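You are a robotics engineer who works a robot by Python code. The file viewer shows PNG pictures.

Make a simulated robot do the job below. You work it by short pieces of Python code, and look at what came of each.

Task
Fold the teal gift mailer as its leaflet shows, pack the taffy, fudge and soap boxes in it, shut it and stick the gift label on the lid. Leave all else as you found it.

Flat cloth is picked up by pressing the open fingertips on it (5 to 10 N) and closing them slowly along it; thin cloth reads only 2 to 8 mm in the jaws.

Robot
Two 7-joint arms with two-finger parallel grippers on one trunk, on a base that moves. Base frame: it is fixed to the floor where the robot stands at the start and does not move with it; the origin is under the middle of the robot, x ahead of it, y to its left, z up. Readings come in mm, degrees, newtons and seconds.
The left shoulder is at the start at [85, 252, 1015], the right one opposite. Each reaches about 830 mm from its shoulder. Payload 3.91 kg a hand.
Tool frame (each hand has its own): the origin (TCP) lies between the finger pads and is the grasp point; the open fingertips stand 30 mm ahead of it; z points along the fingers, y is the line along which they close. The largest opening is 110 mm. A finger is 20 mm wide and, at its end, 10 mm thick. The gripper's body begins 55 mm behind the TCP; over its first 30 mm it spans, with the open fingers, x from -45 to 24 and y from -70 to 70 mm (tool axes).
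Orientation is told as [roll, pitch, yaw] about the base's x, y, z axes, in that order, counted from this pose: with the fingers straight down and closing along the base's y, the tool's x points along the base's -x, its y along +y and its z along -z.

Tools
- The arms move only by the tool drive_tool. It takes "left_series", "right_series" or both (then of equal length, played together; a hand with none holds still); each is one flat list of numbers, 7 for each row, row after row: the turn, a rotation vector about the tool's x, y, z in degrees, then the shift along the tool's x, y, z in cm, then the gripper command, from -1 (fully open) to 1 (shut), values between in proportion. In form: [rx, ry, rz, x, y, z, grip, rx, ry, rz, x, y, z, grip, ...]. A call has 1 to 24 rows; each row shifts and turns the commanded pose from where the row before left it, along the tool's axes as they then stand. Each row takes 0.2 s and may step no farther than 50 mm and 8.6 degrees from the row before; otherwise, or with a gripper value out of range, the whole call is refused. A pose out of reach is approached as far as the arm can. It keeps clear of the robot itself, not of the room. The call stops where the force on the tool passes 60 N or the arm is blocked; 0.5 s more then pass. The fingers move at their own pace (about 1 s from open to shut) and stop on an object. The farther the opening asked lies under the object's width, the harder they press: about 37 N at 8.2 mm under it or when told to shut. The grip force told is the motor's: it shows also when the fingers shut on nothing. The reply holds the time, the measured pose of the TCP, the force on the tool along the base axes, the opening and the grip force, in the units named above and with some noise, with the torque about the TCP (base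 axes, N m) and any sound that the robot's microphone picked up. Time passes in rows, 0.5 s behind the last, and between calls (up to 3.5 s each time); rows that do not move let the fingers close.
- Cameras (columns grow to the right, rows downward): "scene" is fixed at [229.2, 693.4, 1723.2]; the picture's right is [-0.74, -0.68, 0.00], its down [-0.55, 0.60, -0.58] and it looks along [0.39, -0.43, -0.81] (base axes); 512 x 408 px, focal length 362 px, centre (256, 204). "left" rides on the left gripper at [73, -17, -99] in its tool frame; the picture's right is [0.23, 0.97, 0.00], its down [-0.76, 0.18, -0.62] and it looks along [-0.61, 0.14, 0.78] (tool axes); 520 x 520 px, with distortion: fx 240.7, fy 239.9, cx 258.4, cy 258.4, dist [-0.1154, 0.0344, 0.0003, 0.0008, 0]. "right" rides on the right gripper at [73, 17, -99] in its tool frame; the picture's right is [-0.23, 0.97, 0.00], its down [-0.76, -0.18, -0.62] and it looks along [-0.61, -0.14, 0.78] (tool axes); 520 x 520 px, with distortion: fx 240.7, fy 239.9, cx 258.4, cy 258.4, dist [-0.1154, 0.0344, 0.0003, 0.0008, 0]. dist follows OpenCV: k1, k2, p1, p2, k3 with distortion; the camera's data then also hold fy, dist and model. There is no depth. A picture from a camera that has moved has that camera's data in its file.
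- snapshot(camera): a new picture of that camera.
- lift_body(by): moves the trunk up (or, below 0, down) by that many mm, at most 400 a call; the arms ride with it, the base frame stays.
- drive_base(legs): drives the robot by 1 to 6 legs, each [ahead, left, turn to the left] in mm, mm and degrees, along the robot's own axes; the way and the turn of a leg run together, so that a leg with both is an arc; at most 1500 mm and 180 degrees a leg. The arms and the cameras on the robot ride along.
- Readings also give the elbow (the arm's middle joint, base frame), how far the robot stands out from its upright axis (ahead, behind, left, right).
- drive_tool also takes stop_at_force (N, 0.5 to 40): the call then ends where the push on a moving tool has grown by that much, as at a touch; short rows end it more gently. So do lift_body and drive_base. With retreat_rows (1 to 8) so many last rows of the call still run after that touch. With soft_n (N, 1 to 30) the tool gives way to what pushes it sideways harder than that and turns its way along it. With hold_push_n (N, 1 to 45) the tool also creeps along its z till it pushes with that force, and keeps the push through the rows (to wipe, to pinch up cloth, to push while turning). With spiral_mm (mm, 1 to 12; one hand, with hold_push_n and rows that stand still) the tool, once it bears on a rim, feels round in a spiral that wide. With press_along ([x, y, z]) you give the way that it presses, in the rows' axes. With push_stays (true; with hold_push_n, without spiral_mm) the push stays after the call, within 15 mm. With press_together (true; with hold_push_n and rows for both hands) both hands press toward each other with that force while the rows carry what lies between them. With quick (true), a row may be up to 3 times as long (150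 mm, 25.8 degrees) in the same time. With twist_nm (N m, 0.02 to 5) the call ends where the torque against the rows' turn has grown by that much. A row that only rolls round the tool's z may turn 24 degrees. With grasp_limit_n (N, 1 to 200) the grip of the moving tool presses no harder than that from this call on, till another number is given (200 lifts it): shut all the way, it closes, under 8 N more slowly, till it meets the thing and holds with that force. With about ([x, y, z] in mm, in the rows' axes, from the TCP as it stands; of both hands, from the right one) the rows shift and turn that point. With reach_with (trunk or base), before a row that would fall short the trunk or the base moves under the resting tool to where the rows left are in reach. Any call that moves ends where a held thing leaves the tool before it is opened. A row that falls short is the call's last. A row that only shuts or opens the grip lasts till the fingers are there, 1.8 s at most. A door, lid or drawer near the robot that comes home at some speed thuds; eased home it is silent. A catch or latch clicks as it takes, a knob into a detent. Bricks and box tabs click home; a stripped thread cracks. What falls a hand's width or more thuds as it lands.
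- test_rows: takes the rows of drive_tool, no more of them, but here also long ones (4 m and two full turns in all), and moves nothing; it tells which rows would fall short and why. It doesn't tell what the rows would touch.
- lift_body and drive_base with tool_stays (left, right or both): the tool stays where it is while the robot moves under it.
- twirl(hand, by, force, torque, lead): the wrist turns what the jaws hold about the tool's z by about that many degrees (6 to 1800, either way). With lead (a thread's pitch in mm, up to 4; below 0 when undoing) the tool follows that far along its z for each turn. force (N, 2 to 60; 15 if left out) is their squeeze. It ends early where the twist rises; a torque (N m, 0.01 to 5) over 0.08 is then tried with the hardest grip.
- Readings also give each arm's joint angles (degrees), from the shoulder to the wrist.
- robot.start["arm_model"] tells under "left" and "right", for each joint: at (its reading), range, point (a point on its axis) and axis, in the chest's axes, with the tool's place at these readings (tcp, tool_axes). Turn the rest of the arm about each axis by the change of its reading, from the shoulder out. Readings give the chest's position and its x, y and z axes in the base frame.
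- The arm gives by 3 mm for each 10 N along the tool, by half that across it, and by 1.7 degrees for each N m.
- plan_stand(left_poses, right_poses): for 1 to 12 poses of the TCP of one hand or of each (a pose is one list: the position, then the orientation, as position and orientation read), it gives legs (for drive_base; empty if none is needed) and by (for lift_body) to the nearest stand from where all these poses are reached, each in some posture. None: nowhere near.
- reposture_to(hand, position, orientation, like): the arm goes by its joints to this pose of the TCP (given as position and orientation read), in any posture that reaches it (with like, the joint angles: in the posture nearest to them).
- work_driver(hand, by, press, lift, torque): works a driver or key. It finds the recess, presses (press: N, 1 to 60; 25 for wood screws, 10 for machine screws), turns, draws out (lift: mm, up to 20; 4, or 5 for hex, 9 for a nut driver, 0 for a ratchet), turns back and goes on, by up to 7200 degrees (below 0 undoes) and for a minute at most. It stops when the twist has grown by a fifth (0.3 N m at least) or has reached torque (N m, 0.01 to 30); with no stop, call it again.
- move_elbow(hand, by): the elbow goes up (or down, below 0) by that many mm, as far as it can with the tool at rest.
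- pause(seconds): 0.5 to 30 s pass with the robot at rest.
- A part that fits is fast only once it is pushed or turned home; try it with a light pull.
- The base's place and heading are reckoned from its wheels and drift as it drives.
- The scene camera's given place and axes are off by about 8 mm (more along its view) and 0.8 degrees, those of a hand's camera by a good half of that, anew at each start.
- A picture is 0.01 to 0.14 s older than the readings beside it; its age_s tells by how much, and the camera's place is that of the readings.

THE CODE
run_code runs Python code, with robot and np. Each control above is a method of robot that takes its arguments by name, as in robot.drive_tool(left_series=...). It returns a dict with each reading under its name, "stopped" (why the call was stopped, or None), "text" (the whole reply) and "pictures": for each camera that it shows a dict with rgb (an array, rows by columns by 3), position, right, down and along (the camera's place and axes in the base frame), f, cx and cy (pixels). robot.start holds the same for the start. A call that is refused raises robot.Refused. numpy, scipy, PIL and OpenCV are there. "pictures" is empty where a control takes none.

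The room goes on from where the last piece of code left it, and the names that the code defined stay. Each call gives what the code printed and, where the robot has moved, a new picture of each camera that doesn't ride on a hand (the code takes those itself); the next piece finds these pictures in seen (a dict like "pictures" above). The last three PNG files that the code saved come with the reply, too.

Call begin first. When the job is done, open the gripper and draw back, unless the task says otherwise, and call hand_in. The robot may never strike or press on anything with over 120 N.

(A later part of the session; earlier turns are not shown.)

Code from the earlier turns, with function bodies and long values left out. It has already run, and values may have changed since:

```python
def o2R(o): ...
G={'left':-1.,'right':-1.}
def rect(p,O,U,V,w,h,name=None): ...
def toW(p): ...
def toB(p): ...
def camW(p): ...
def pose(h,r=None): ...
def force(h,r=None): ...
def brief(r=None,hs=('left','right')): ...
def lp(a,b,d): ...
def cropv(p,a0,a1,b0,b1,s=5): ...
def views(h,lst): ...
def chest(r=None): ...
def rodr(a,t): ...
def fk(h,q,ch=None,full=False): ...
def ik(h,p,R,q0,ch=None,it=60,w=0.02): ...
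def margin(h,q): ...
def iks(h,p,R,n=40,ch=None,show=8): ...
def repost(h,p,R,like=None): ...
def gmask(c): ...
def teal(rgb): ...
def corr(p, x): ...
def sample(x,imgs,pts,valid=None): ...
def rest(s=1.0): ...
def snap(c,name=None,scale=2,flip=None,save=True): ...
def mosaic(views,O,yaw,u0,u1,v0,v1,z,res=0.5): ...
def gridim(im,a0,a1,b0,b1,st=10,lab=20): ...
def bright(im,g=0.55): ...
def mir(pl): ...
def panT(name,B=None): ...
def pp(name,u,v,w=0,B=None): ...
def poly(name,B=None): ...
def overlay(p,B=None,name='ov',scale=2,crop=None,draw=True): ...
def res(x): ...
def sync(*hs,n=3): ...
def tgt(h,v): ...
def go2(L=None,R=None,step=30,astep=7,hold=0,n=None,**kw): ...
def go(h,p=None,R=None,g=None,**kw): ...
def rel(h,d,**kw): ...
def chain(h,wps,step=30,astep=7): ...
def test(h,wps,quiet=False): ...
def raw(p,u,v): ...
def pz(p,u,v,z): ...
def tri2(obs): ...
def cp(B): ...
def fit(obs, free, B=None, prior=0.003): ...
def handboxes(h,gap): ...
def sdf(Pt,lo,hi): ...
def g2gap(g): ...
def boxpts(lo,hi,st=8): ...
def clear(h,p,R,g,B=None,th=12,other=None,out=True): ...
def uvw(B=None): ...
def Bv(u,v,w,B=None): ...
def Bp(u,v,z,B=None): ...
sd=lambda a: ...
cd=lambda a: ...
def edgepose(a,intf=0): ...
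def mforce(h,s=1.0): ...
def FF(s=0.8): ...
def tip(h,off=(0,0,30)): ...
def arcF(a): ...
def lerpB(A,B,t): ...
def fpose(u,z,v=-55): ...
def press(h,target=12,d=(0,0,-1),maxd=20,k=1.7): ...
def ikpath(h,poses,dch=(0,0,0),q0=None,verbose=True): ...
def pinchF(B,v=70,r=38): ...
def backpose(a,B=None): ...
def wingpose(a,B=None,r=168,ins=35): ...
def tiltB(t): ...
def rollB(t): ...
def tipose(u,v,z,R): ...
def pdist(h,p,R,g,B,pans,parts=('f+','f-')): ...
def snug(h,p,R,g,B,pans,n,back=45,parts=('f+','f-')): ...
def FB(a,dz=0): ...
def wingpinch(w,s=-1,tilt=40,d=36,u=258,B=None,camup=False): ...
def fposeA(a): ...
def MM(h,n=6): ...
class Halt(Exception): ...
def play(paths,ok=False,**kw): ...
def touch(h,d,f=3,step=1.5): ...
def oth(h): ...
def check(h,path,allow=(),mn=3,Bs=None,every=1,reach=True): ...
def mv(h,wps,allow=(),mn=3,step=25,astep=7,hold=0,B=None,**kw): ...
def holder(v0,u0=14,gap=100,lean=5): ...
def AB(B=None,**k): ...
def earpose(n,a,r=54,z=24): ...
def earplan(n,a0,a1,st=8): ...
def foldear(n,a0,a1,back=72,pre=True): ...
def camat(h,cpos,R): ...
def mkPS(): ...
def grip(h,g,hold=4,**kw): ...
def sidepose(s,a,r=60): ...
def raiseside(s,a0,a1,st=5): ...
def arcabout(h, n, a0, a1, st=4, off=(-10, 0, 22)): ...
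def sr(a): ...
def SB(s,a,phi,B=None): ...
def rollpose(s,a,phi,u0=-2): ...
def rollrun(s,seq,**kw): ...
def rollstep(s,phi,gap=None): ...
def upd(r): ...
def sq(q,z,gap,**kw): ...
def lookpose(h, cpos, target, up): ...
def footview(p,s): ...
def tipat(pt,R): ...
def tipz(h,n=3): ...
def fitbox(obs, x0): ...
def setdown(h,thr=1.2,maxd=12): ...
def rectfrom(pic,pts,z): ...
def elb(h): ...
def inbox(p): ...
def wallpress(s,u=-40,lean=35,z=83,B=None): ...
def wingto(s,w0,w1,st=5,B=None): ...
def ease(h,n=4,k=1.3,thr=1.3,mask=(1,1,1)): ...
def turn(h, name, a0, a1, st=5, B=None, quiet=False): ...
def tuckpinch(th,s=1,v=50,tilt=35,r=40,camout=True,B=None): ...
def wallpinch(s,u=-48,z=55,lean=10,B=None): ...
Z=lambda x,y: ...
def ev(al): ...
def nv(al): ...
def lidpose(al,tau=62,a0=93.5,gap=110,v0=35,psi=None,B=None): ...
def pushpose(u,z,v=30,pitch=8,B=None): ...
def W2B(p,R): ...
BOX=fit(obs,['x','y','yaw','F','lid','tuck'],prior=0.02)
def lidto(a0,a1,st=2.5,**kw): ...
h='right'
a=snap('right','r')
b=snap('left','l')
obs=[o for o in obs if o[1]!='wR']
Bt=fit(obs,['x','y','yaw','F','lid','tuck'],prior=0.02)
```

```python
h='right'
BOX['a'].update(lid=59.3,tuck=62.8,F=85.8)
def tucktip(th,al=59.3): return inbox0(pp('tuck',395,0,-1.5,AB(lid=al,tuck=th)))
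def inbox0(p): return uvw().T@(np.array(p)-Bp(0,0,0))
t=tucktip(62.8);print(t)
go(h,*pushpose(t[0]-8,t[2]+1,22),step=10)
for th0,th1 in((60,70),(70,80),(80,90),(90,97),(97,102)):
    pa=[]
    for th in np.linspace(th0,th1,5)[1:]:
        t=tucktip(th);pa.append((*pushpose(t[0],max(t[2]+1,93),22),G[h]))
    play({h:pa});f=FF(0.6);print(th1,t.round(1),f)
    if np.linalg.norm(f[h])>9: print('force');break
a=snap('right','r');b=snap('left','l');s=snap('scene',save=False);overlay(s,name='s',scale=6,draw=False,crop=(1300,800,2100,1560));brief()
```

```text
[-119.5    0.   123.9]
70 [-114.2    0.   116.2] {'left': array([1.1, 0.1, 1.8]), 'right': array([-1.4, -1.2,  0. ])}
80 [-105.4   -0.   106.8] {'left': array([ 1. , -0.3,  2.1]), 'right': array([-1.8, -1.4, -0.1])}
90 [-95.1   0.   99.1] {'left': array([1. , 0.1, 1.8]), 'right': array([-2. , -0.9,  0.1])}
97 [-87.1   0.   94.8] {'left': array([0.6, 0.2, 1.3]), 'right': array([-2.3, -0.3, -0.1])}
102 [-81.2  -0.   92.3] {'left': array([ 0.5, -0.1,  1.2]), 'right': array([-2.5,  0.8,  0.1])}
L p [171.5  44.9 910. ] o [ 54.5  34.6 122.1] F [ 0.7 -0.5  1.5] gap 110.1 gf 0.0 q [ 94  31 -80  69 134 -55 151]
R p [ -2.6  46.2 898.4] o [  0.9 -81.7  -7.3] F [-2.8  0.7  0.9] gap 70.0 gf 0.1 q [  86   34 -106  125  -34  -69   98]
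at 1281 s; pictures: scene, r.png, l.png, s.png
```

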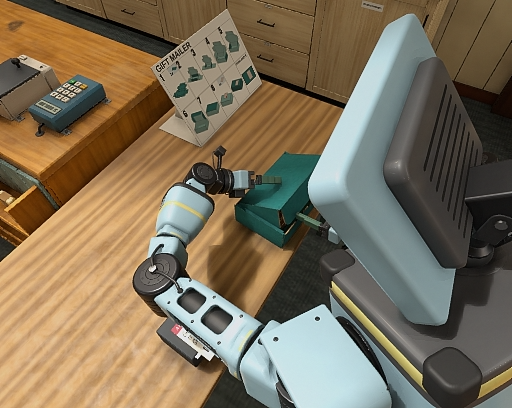

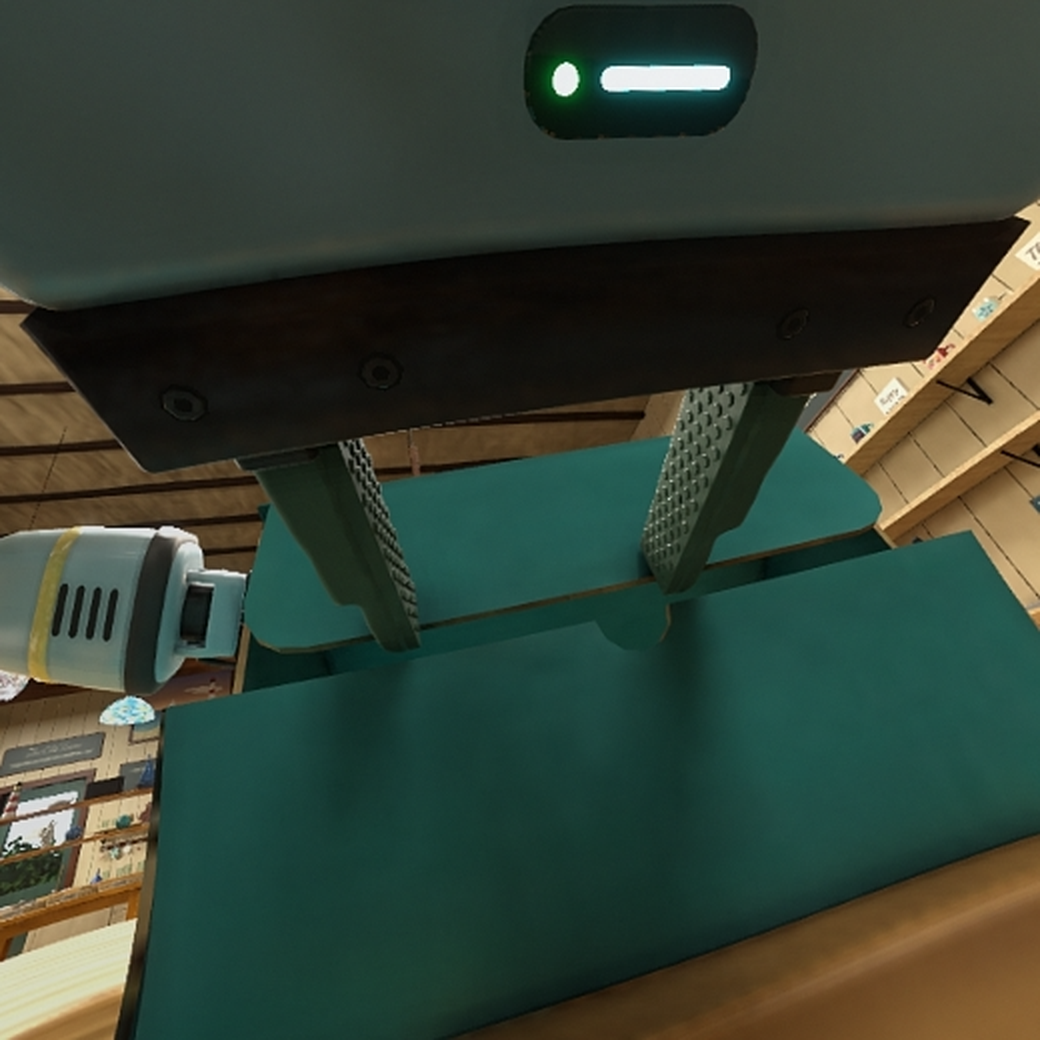

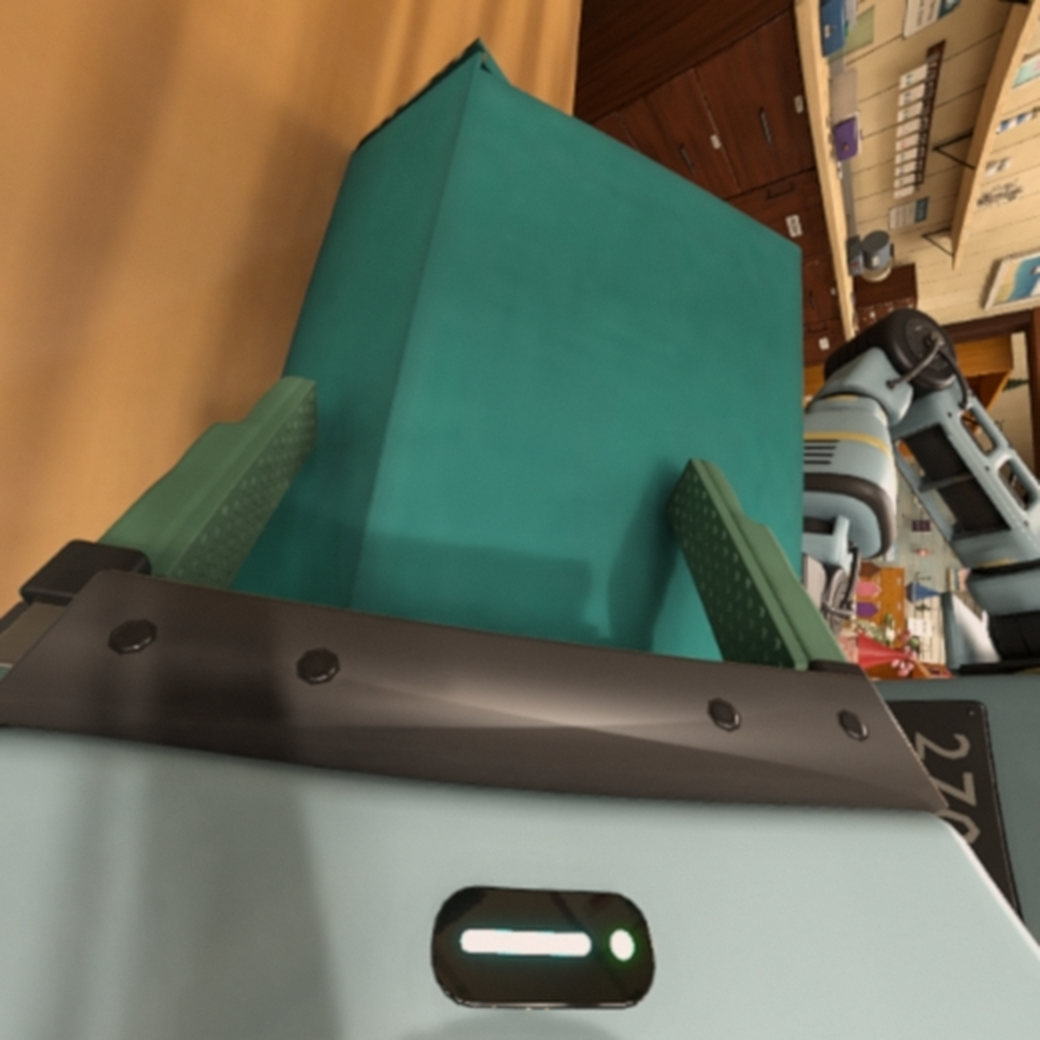

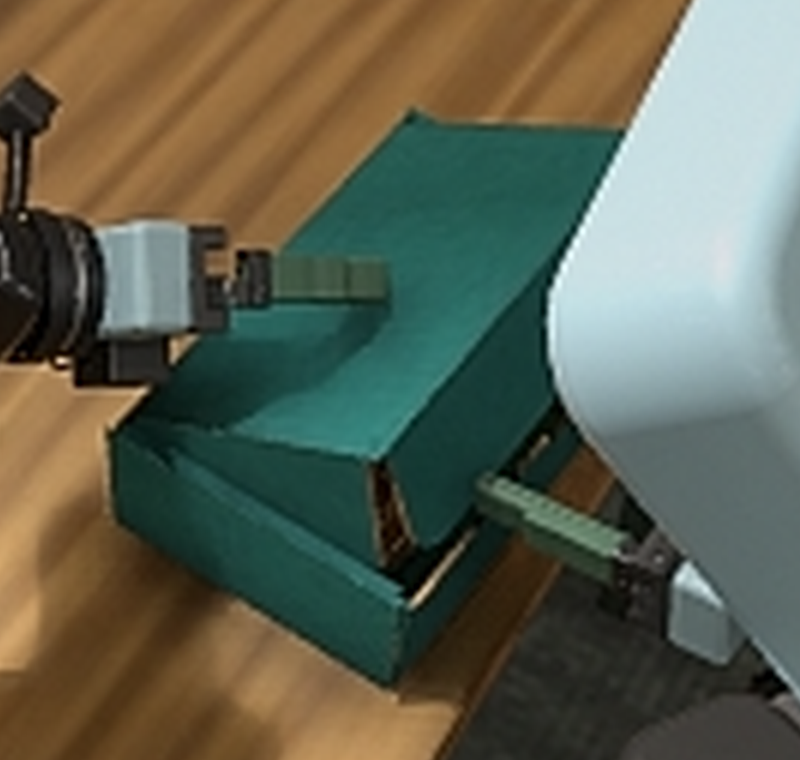

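```python
obs=[(a,'F',-160.5,123.5,166,710,-1.5),(a,'F',-160.5,-123.5,971,531,-1.5),(a,'tuck',395,94,288,652,0),(a,'tuck',390,106,256,640,-1),(a,'tuck',390,-106,882,511,-1),(a,'tuck',395,-94,866,528,0),
 (b,'lid',321,-117,801,246,-1.5),(b,'SR',82.5,-207,478,38,-1.5),(b,'floor',82.5,-130,353,150,-1.5)]
Bt=fit(obs,['x','y','yaw','lid','tuck'],AB(Bt,tuck=100),prior=0.02)
overlay(a,Bt,name='r')
print(inbox0(pp('tuck',395,0,-1.5,Bt)),inbox0(pp('F',-160.5,0,1.5,Bt)),inbox0(pp('B',160.5,0,0,Bt)))
p,R=pose('right');print([inbox0(p+R@[x,y,30]) for x in(-10,10) for y in(-40,40)])
```

```text
{'x': 106.4, 'y': 12.9, 'yaw': -6.6, 'lid': 59.1, 'tuck': 100.8} res [ 0.1 -2.3 -1.  -1.3 -2.   0.5  2.2 -1.3 -0.9  0.1 -0.1 -0.   1.9 -0.7 -0.1  0.9 -1.1 -0.5]
[-82.9   2.9  93.6] [-86.6   3.   79.9] [81.7  2.5 80. ]
[array([-81.2, -16.4, 103.9]), array([-81.2,  63.6, 104.1]), array([-84.1, -16.3,  84.1]), array([-84.1,  63.7,  84.3])]
at 1281 s; pictures: r.png
```

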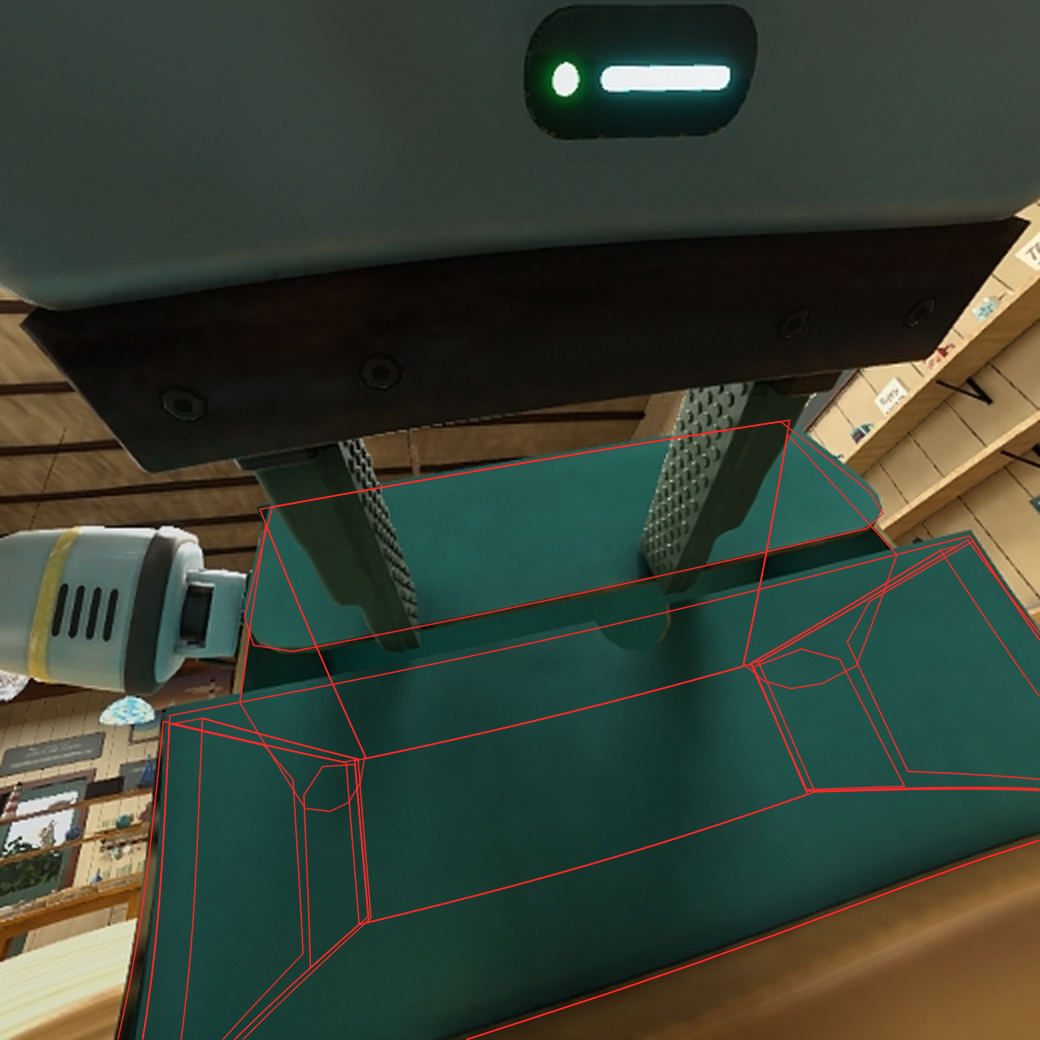

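```python
go('right',*pushpose(-78.5,92.5,22),n=2);print(FF(0.6))
al=59
for a1 in(62,64,66,68,70):
    f=lidto(al,a1,st=1);al=a1
    if np.linalg.norm(f['left'])>9: print('force');break
a=snap('right','r');b=snap('left',save=False);s=snap('scene',save=False);overlay(s,name='s',scale=6,draw=False,crop=(1300,800,2100,1560));brief()
```

```text
{'left': array([ 0.6, -0. ,  1. ]), 'right': array([-2.2,  0.6,  0.5])}
lid 62 {'left': array([2.3, 0. , 3.8]), 'right': array([-2.4, -0.1, -1.4])}
lid 64 {'left': array([ 1.4, -0. ,  2.8]), 'right': array([-2.4, -0.2, -0.8])}
lid 66 {'left': array([ 1.6, -0.1,  3.3]), 'right': array([-2.3, -0.3, -0.9])}
lid 68 {'left': array([ 1.2, -0.1,  3.3]), 'right': array([-2. , -0.2, -0.8])}
lid 70 {'left': array([1.4, 0.1, 3.4]), 'right': array([-1.8, -0.3, -0.5])}
L p [165.5  44.7 904.5] o [ 44.7  40.7 116.2] F [0.6 0.3 3.7] gap 110.1 gf 0.0 q [ 96  34 -82  76 126 -48 152]
R p [  0.7  46.1 896.9] o [  0.9 -81.6  -7.2] F [-0.7  0.8 -1.1] gap 70.1 gf 0.0 q [  86   34 -106  124  -34  -68   98]
at 1289 s; pictures: scene, r.png, s.png
```

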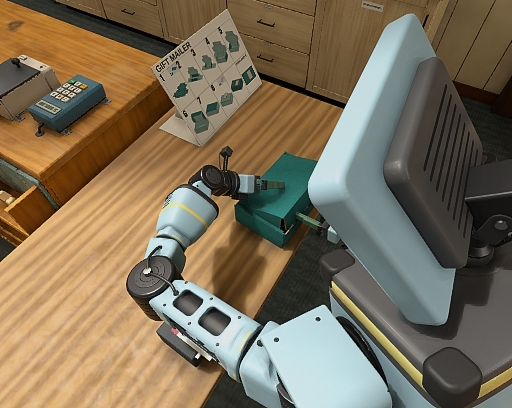

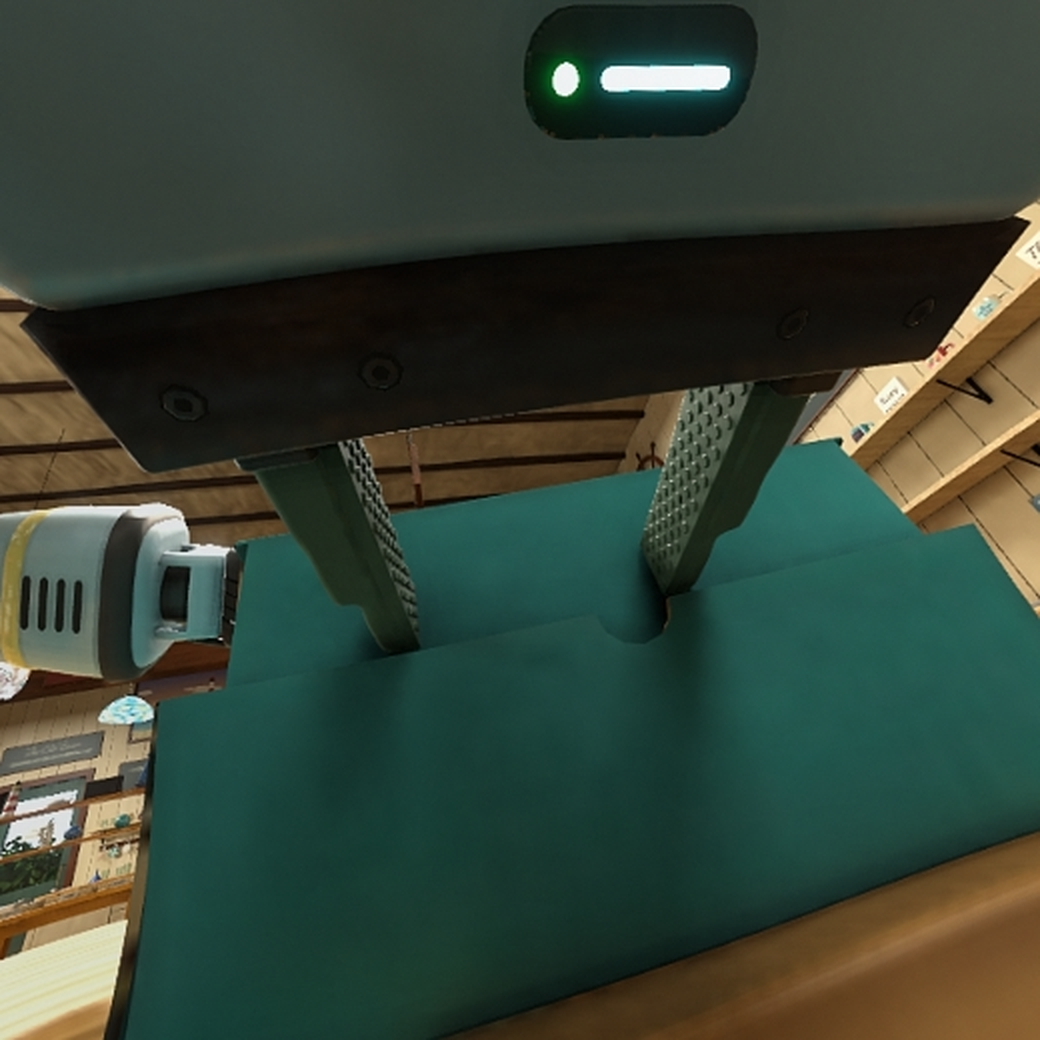

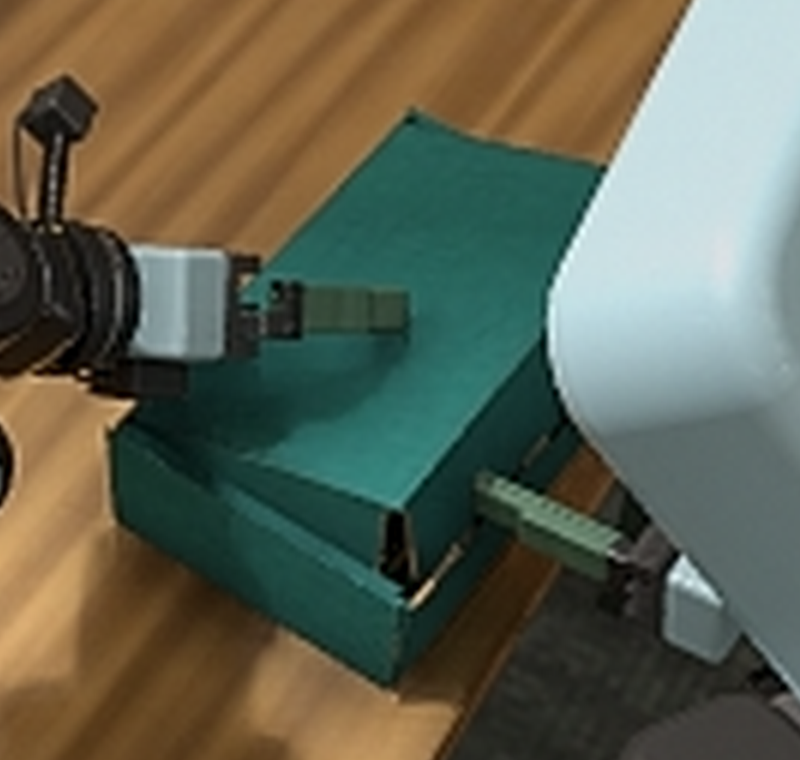

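```python
go('right',*pushpose(-95,94,22),step=4);print(FF(0.6))
go('right',*pushpose(-130,100,22),step=15)
for a1 in(74,78,82,85,87,89,90):
    f=lidto(al,a1,st=1.5);al=a1
    if np.linalg.norm(f['left'])>10: print('force');break
a=snap('right','r');b=snap('left','l');s=snap('scene',save=False);overlay(s,name='s',scale=6,draw=False,crop=(1300,800,2100,1560));brief()
```

```text
{'left': array([0.9, 0.5, 2.8]), 'right': array([0.2, 0.1, 0.1])}
lid 74 {'left': array([0.7, 0.1, 1.7]), 'right': array([ 0.2, -0.2,  0.1])}
lid 78 {'left': array([ 0.2, -0.1,  1.9]), 'right': array([-0.1,  0.1, -0.2])}
lid 82 {'left': array([ 0.3, -0.2,  1.7]), 'right': array([-0.1, -0.4,  0. ])}
lid 85 {'left': array([ 0.1, -0.2,  1.3]), 'right': array([0.3, 0.1, 0.1])}
lid 87 {'left': array([-0.1,  0.1,  1.8]), 'right': array([-0.4, -0.3, -0.4])}
lid 89 {'left': array([-0.3, -0. ,  1.7]), 'right': array([-0.4, -0.3,  0. ])}
lid 90 {'left': array([ 0.3, -0. ,  1.9]), 'right': array([-0.1,  0.3, -0.1])}
L p [157.9  44.7 894.3] o [18.7 48.4 97.9] F [0.2 0.2 1.6] gap 110.1 gf 0.0 q [100  37 -91  88 106 -33 160]
R p [-50.   53.8 905.4] o [  0.8 -81.6  -7.2] F [-0.5  0.5  1. ] gap 70.1 gf 0.1 q [  84   38 -109  133  -38  -73   96]
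at 1302 s; pictures: scene, r.png, l.png, s.png
```

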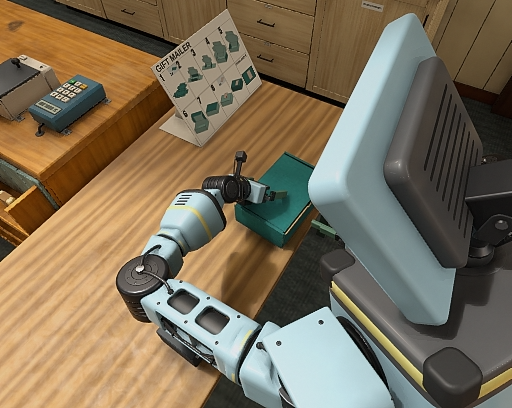

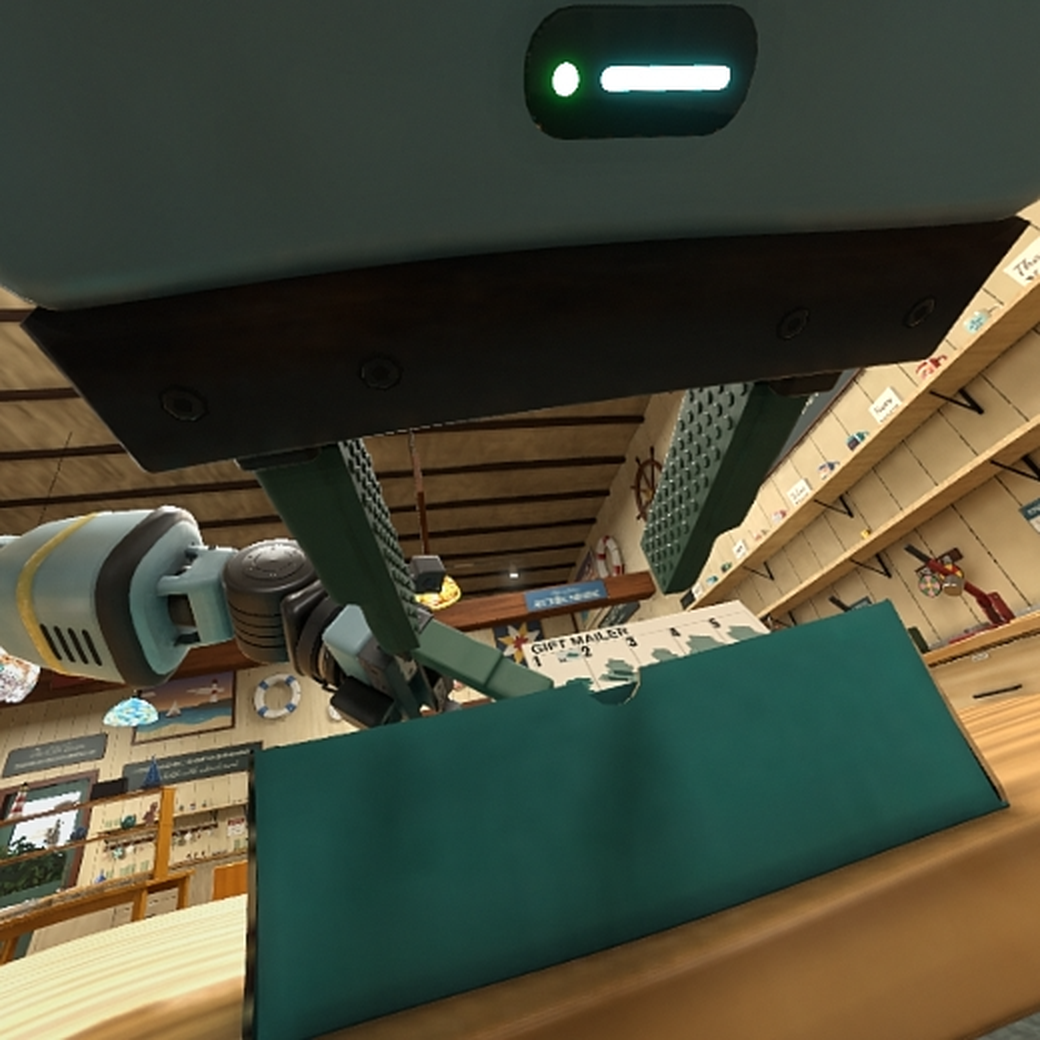

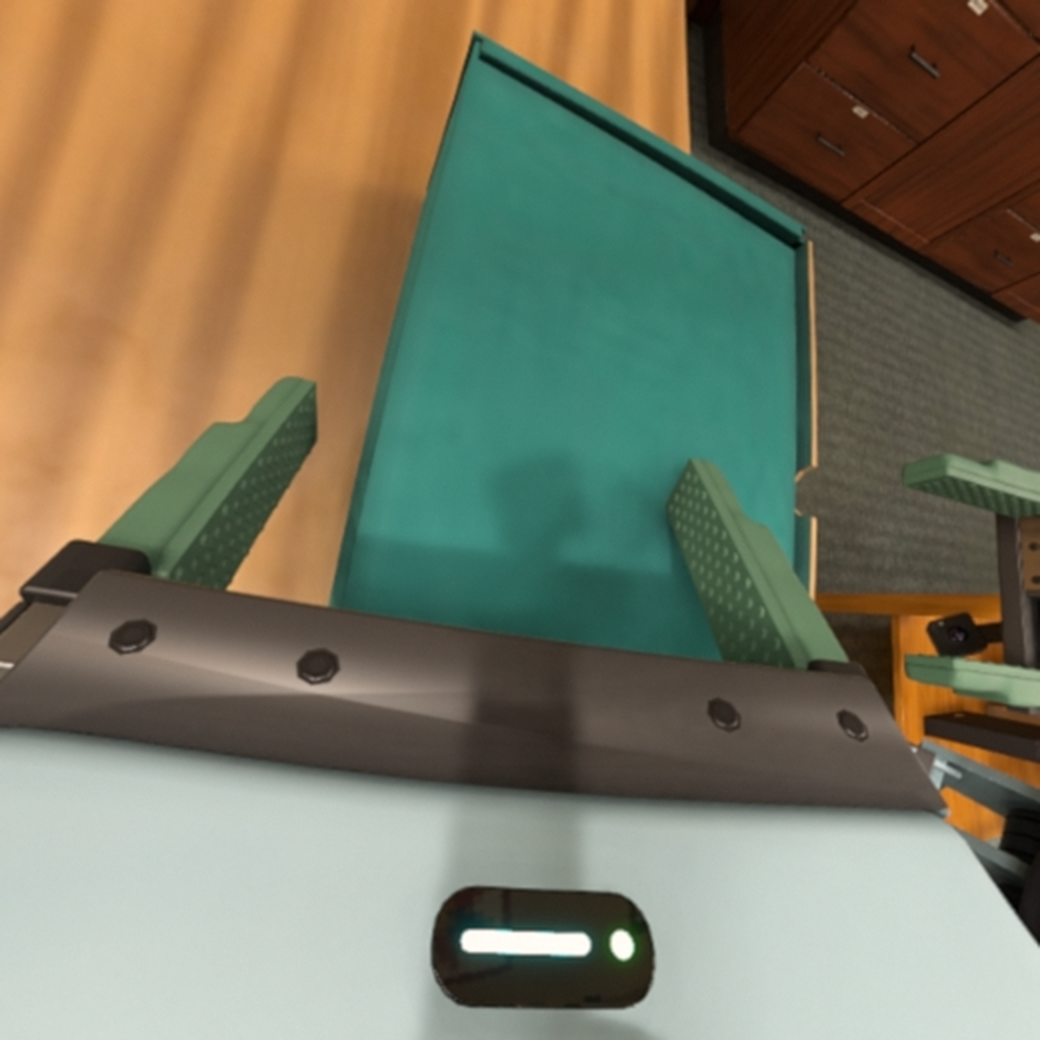

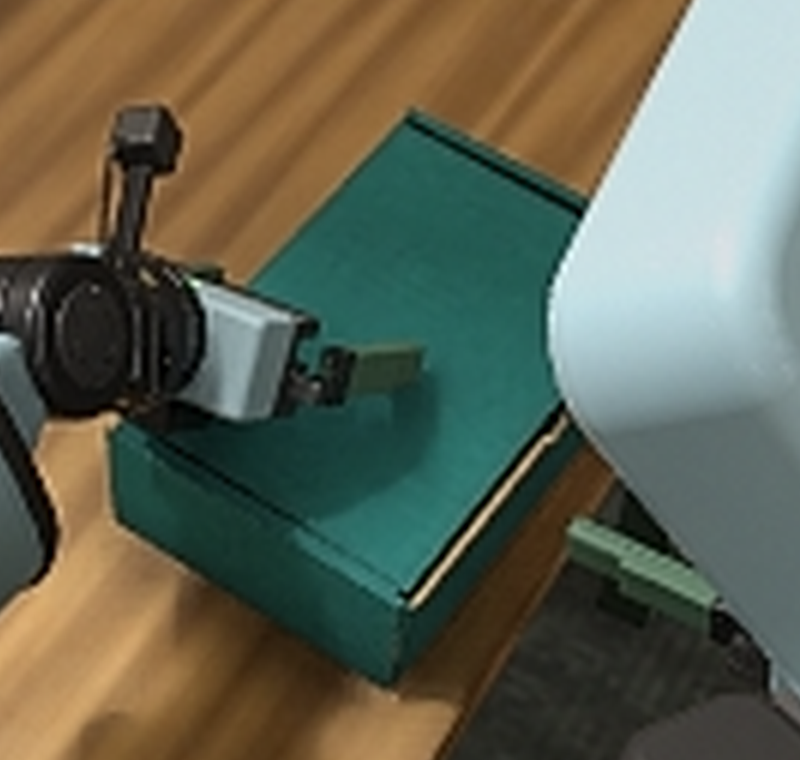

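```python
for a1 in(91,92,93,94,95):
    f=lidto(al,a1,st=1);al=a1;print(inbox0(pose('left')[0]))
    if np.linalg.norm(f['left'])>6.5: break
mv('right',[pushpose(-112,66,10)],B=AB(lid=90,tuck=90))
for u in(-96,-92,-90,-88,-86,-84,-82):
    go('right',*pushpose(u,66,10),step=4);f=FF(0.6);print(u,f,inbox0(pose('right')[0]+pose('right')[1]@[0,0,30]).round(1))
    if f['right'][0]<-2.2: break
b=snap('left','l0')
go('right',*pushpose(-125,70,10),step=6)
for i in range(5):
    rel('left',[0,0,2.5],n=2);print(FF(0.6)['left'])
rel('left',[0,0,25],step=5);rest(3)
BOX['a'].update(lid=90,tuck=90)
b=snap('left','l');s=snap('scene',save=False);overlay(s,name='s',scale=6,draw=False,crop=(1300,800,2100,1560));brief()
```

```text
lid 91 {'left': array([-0.3, -0.4,  3.7]), 'right': array([ 0.2,  0. , -0.1])}
[46.5 41.4 95.5]
lid 92 {'left': array([-0.1,  0.1,  5. ]), 'right': array([-0.2, -0. ,  0.2])}
[46.6 40.5 95.3]
lid 93 {'left': array([-0.3, -0.3,  7.5]), 'right': array([-0.2, -0. ,  0.2])}
[44.6 40.6 95.9]
-96 {'left': array([-0.3, -0.2,  7.7]), 'right': array([-0.1, -0.1,  0.4])} [-96.4  12.8  66.7]
-92 {'left': array([-0.3,  0.1,  7.7]), 'right': array([-0.1,  0. , -0.1])} [-92.9  13.6  66.5]
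-90 {'left': array([-0.1, -0.2,  7.1]), 'right': array([-1.5,  0.3, -0.2])} [-90.1  13.5  66.7]
-88 {'left': array([-0.3, -0.1,  7.4]), 'right': array([-2.5,  1.4, -0.5])} [-90.7  13.3  66. ]
[-0.5 -0.2  4.3]
[-0.   0.1  1. ]
[-0.3 -0.1 -0.5]
[ 0.2  0.2 -0. ]
[ 0.  -0.2 -0. ]
L p [156.7  46.6 928.8] o [14.1 49.  94.5] F [-0.5  0.2  0.1] gap 110.1 gf 0.0 q [106  38 -94  92 102 -32 166]
R p [-46.2  40.4 875.7] o [  0.7 -81.6  -7.2] F [ 0.1  0.4 -0.2] gap 69.8 gf 0.1 q [  82   39 -110  128  -42  -69  100]
at 1324 s; pictures: scene, l0.png, l.png, s.png
```

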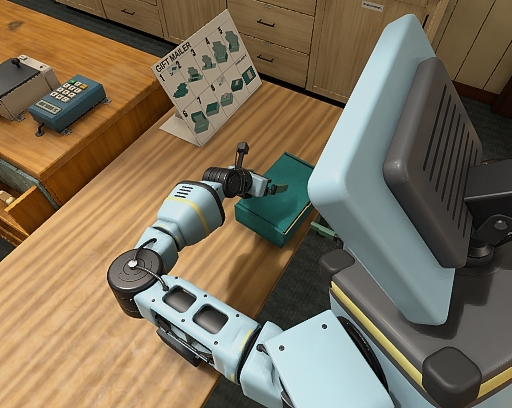

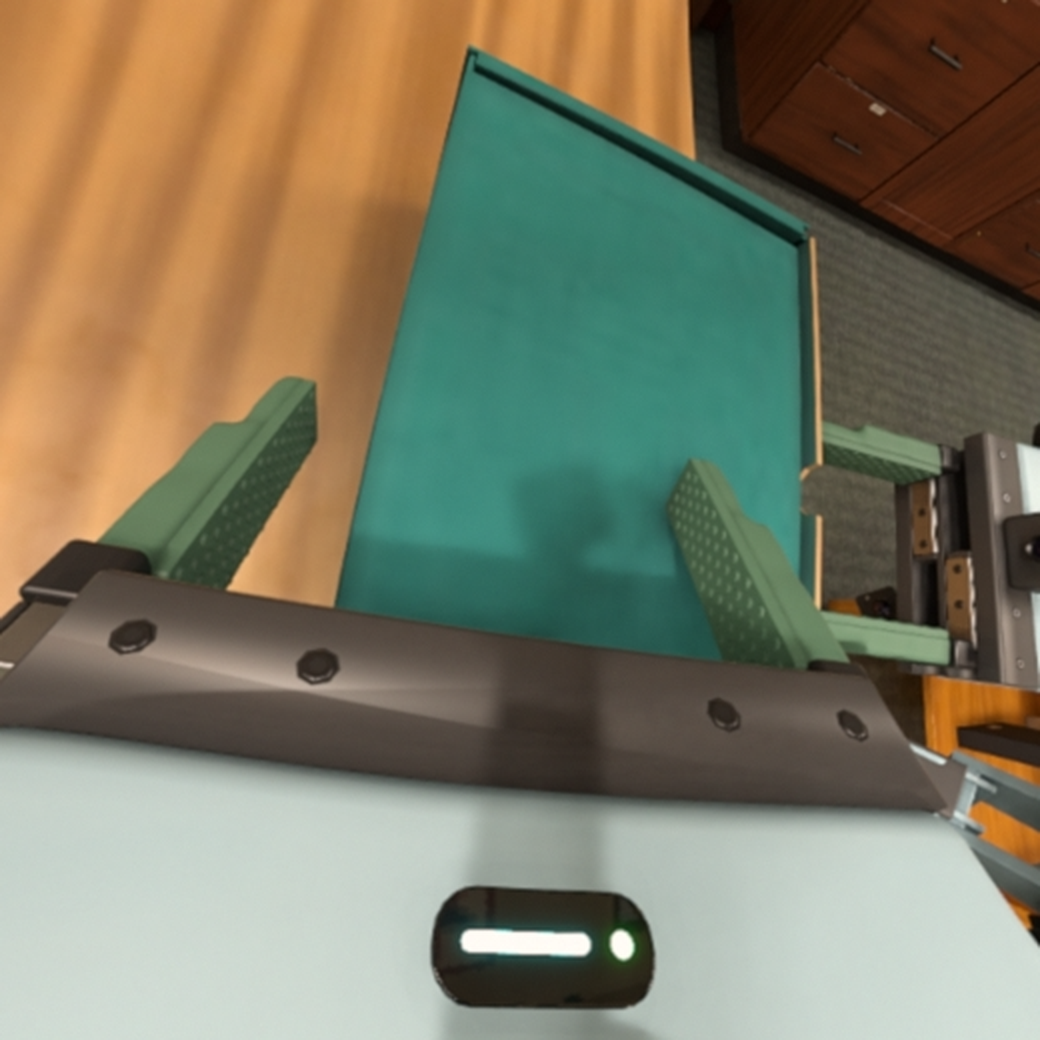

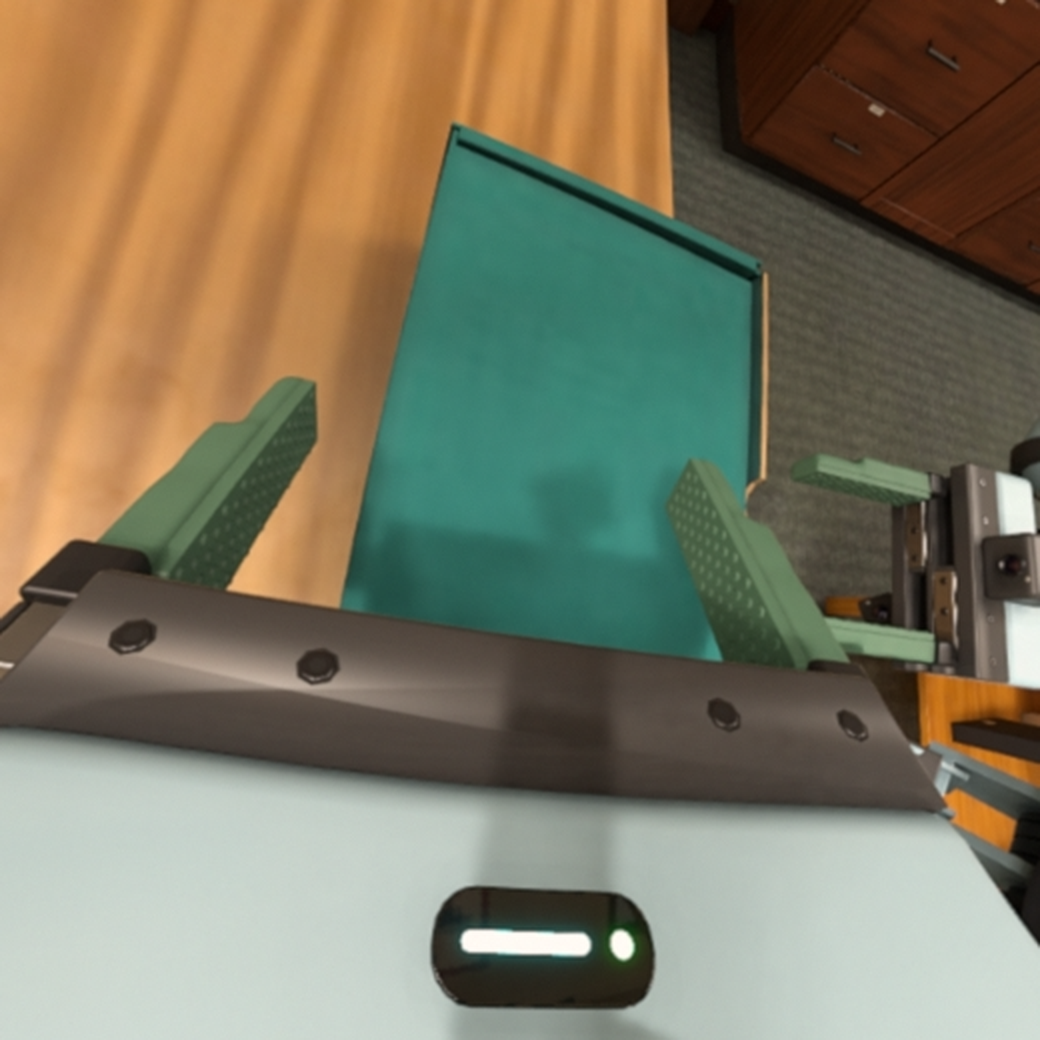

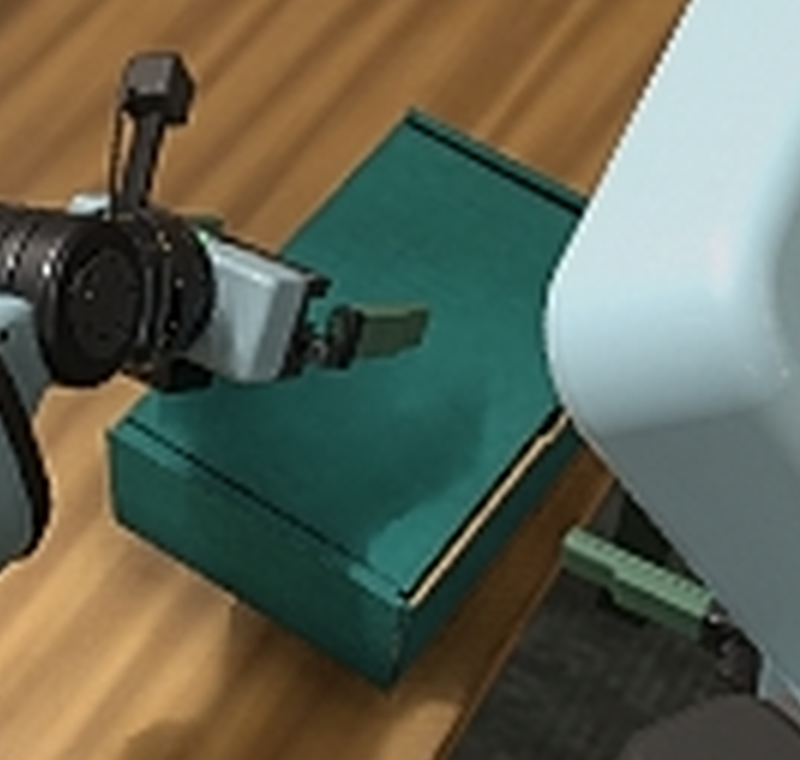

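```python
go('left',*lidpose(88),step=8);lidto(88,93,st=1);print(press('left',14))
go('right',*pushpose(-96,66,15),step=8)
for u in(-90,-88,-86,-84,-82,-80,-78):
    go('right',*pushpose(u,66,15),step=4);f=FF(0.6);print(u,f,inbox0(pose('right')[0]+pose('right')[1]@[0,0,30]).round(1))
    if f['right'][0]<-6.5: break
b0=snap('left','l0')
go('right',*pushpose(-125,70,15),step=5)
b=snap('left','l')
rel('left',[0,0,12],step=3);rel('left',[0,0,25],step=8);print(FF())
```

```text
lid 93 {'left': array([-0.5, -0.2,  7.6]), 'right': array([-0.1,  0.4,  0.1])}
(np.float64(13.429999999999998), 4.268235294117649)
-90 {'left': array([-0.3,  0.2, 13.2]), 'right': array([-0.4, -0. ,  0.1])} [-89.8  19.5  66.2]
-88 {'left': array([-0.9, -0.4, 13. ]), 'right': array([-2.2,  0.2, -1.2])} [-89.1  18.2  67.1]
-86 {'left': array([-0. , -0.2, 13.2]), 'right': array([-2.5,  0.6,  0.3])} [-87.3  19.3  66.2]
-84 {'left': array([-0.3,  0.4, 12.8]), 'right': array([-2.8,  0.3,  1.5])} [-86.9  17.9  67. ]
-82 {'left': array([ 0.2,  0. , 12.4]), 'right': array([-6. ,  0.3, -0.4])} [-85.5  17.8  65.9]
-80 {'left': array([-0. , -0. , 12.6]), 'right': array([-7.3, -0.6,  1.9])} [-83.7  18.9  66.7]
{'left': array([-0.1,  0.2, -0.1]), 'right': array([-0.2, -0.2, -0. ])}
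at 1344 s; pictures: scene, l0.png, l.png
```

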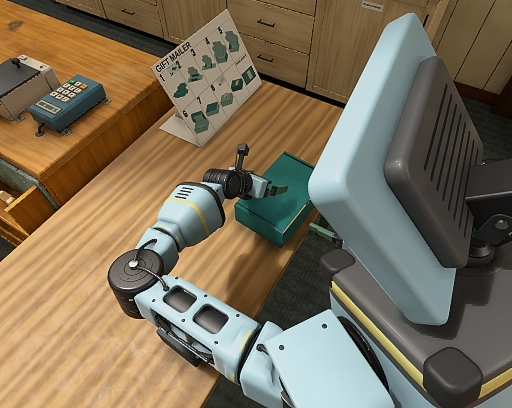

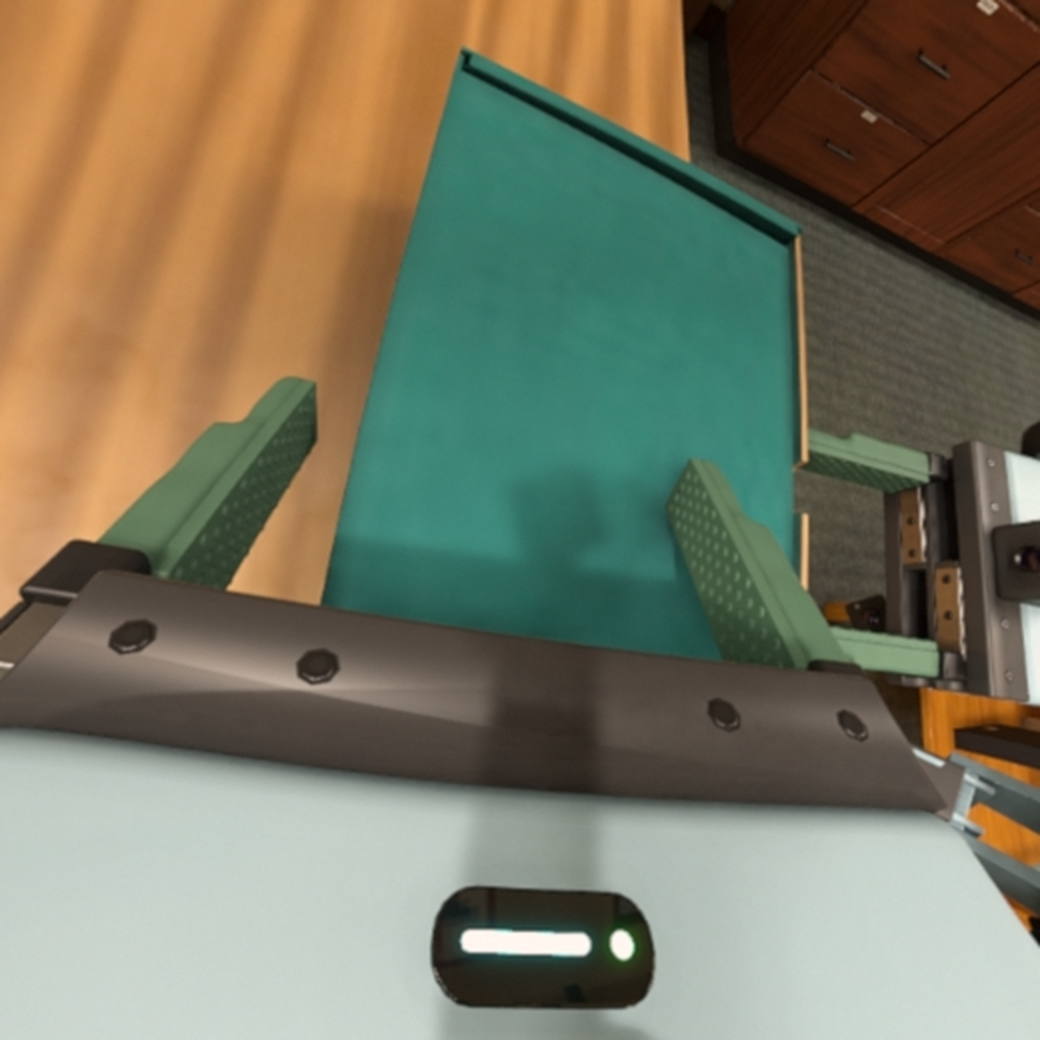

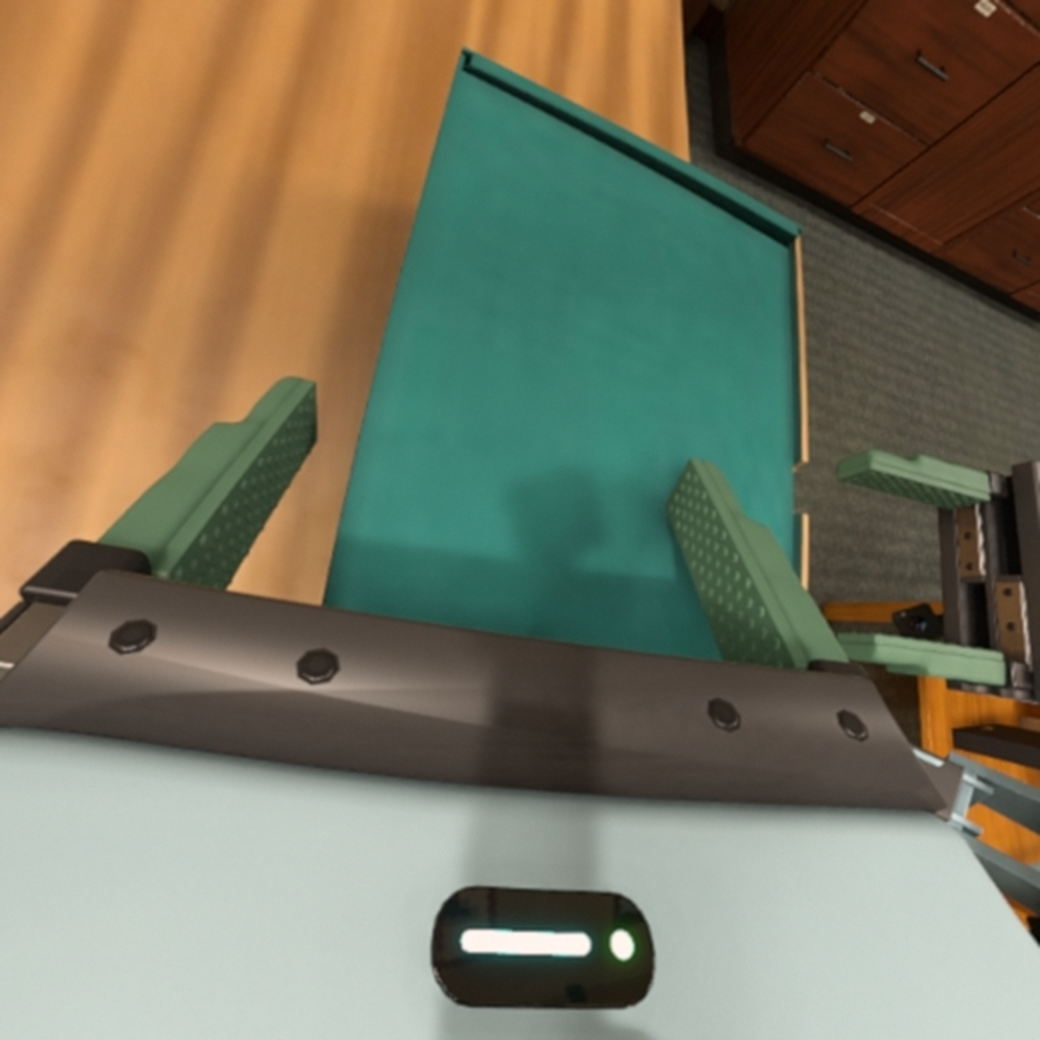

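```python
p,R=lidpose(-12)
mv('left',[(Bp(60,120,220),None),(Bp(100,200,270),R),(np.array([140,340,1150.]),o2R([0,-15,-35]))])
mv('right',[(Bp(-150,-60,110),uvw()@o2R([0,-55,0])),(np.array([-80,-170,980.]),o2R([0,-25,-25])),(np.array([-110,-190,1080.]),o2R([0,-15,-35]))])
r=upd(robot.drive_base(legs=[[0,0,35],[-120,-100,0]]));print(r['stopped']);sync();print(chest()[0],chest()[1][:,0]);brief()
mv('left',[(np.array([70,470,990.]),o2R([0,-10,0]))])
d1=snap('left','d1')
```

```text
None
[-438.4  230.2 1160. ] [ 0.9 -0.  -0.4]
L p [ -78.  526. 1147.] o [  0.1 -14.9   0. ] F [-0.2 -0.2  0. ] gap 110.1 gf 0.0 q [ 127   65  -68  126  101 -107   62]
R p [  22.1  -46.4 1082.3] o [ -0.1 -14.7   0.4] F [-0.5 -0.4  0.5] gap 69.8 gf 0.1 q [ 142   56 -103  111   95  -85   54]
at 1364 s; pictures: scene, d1.png
```

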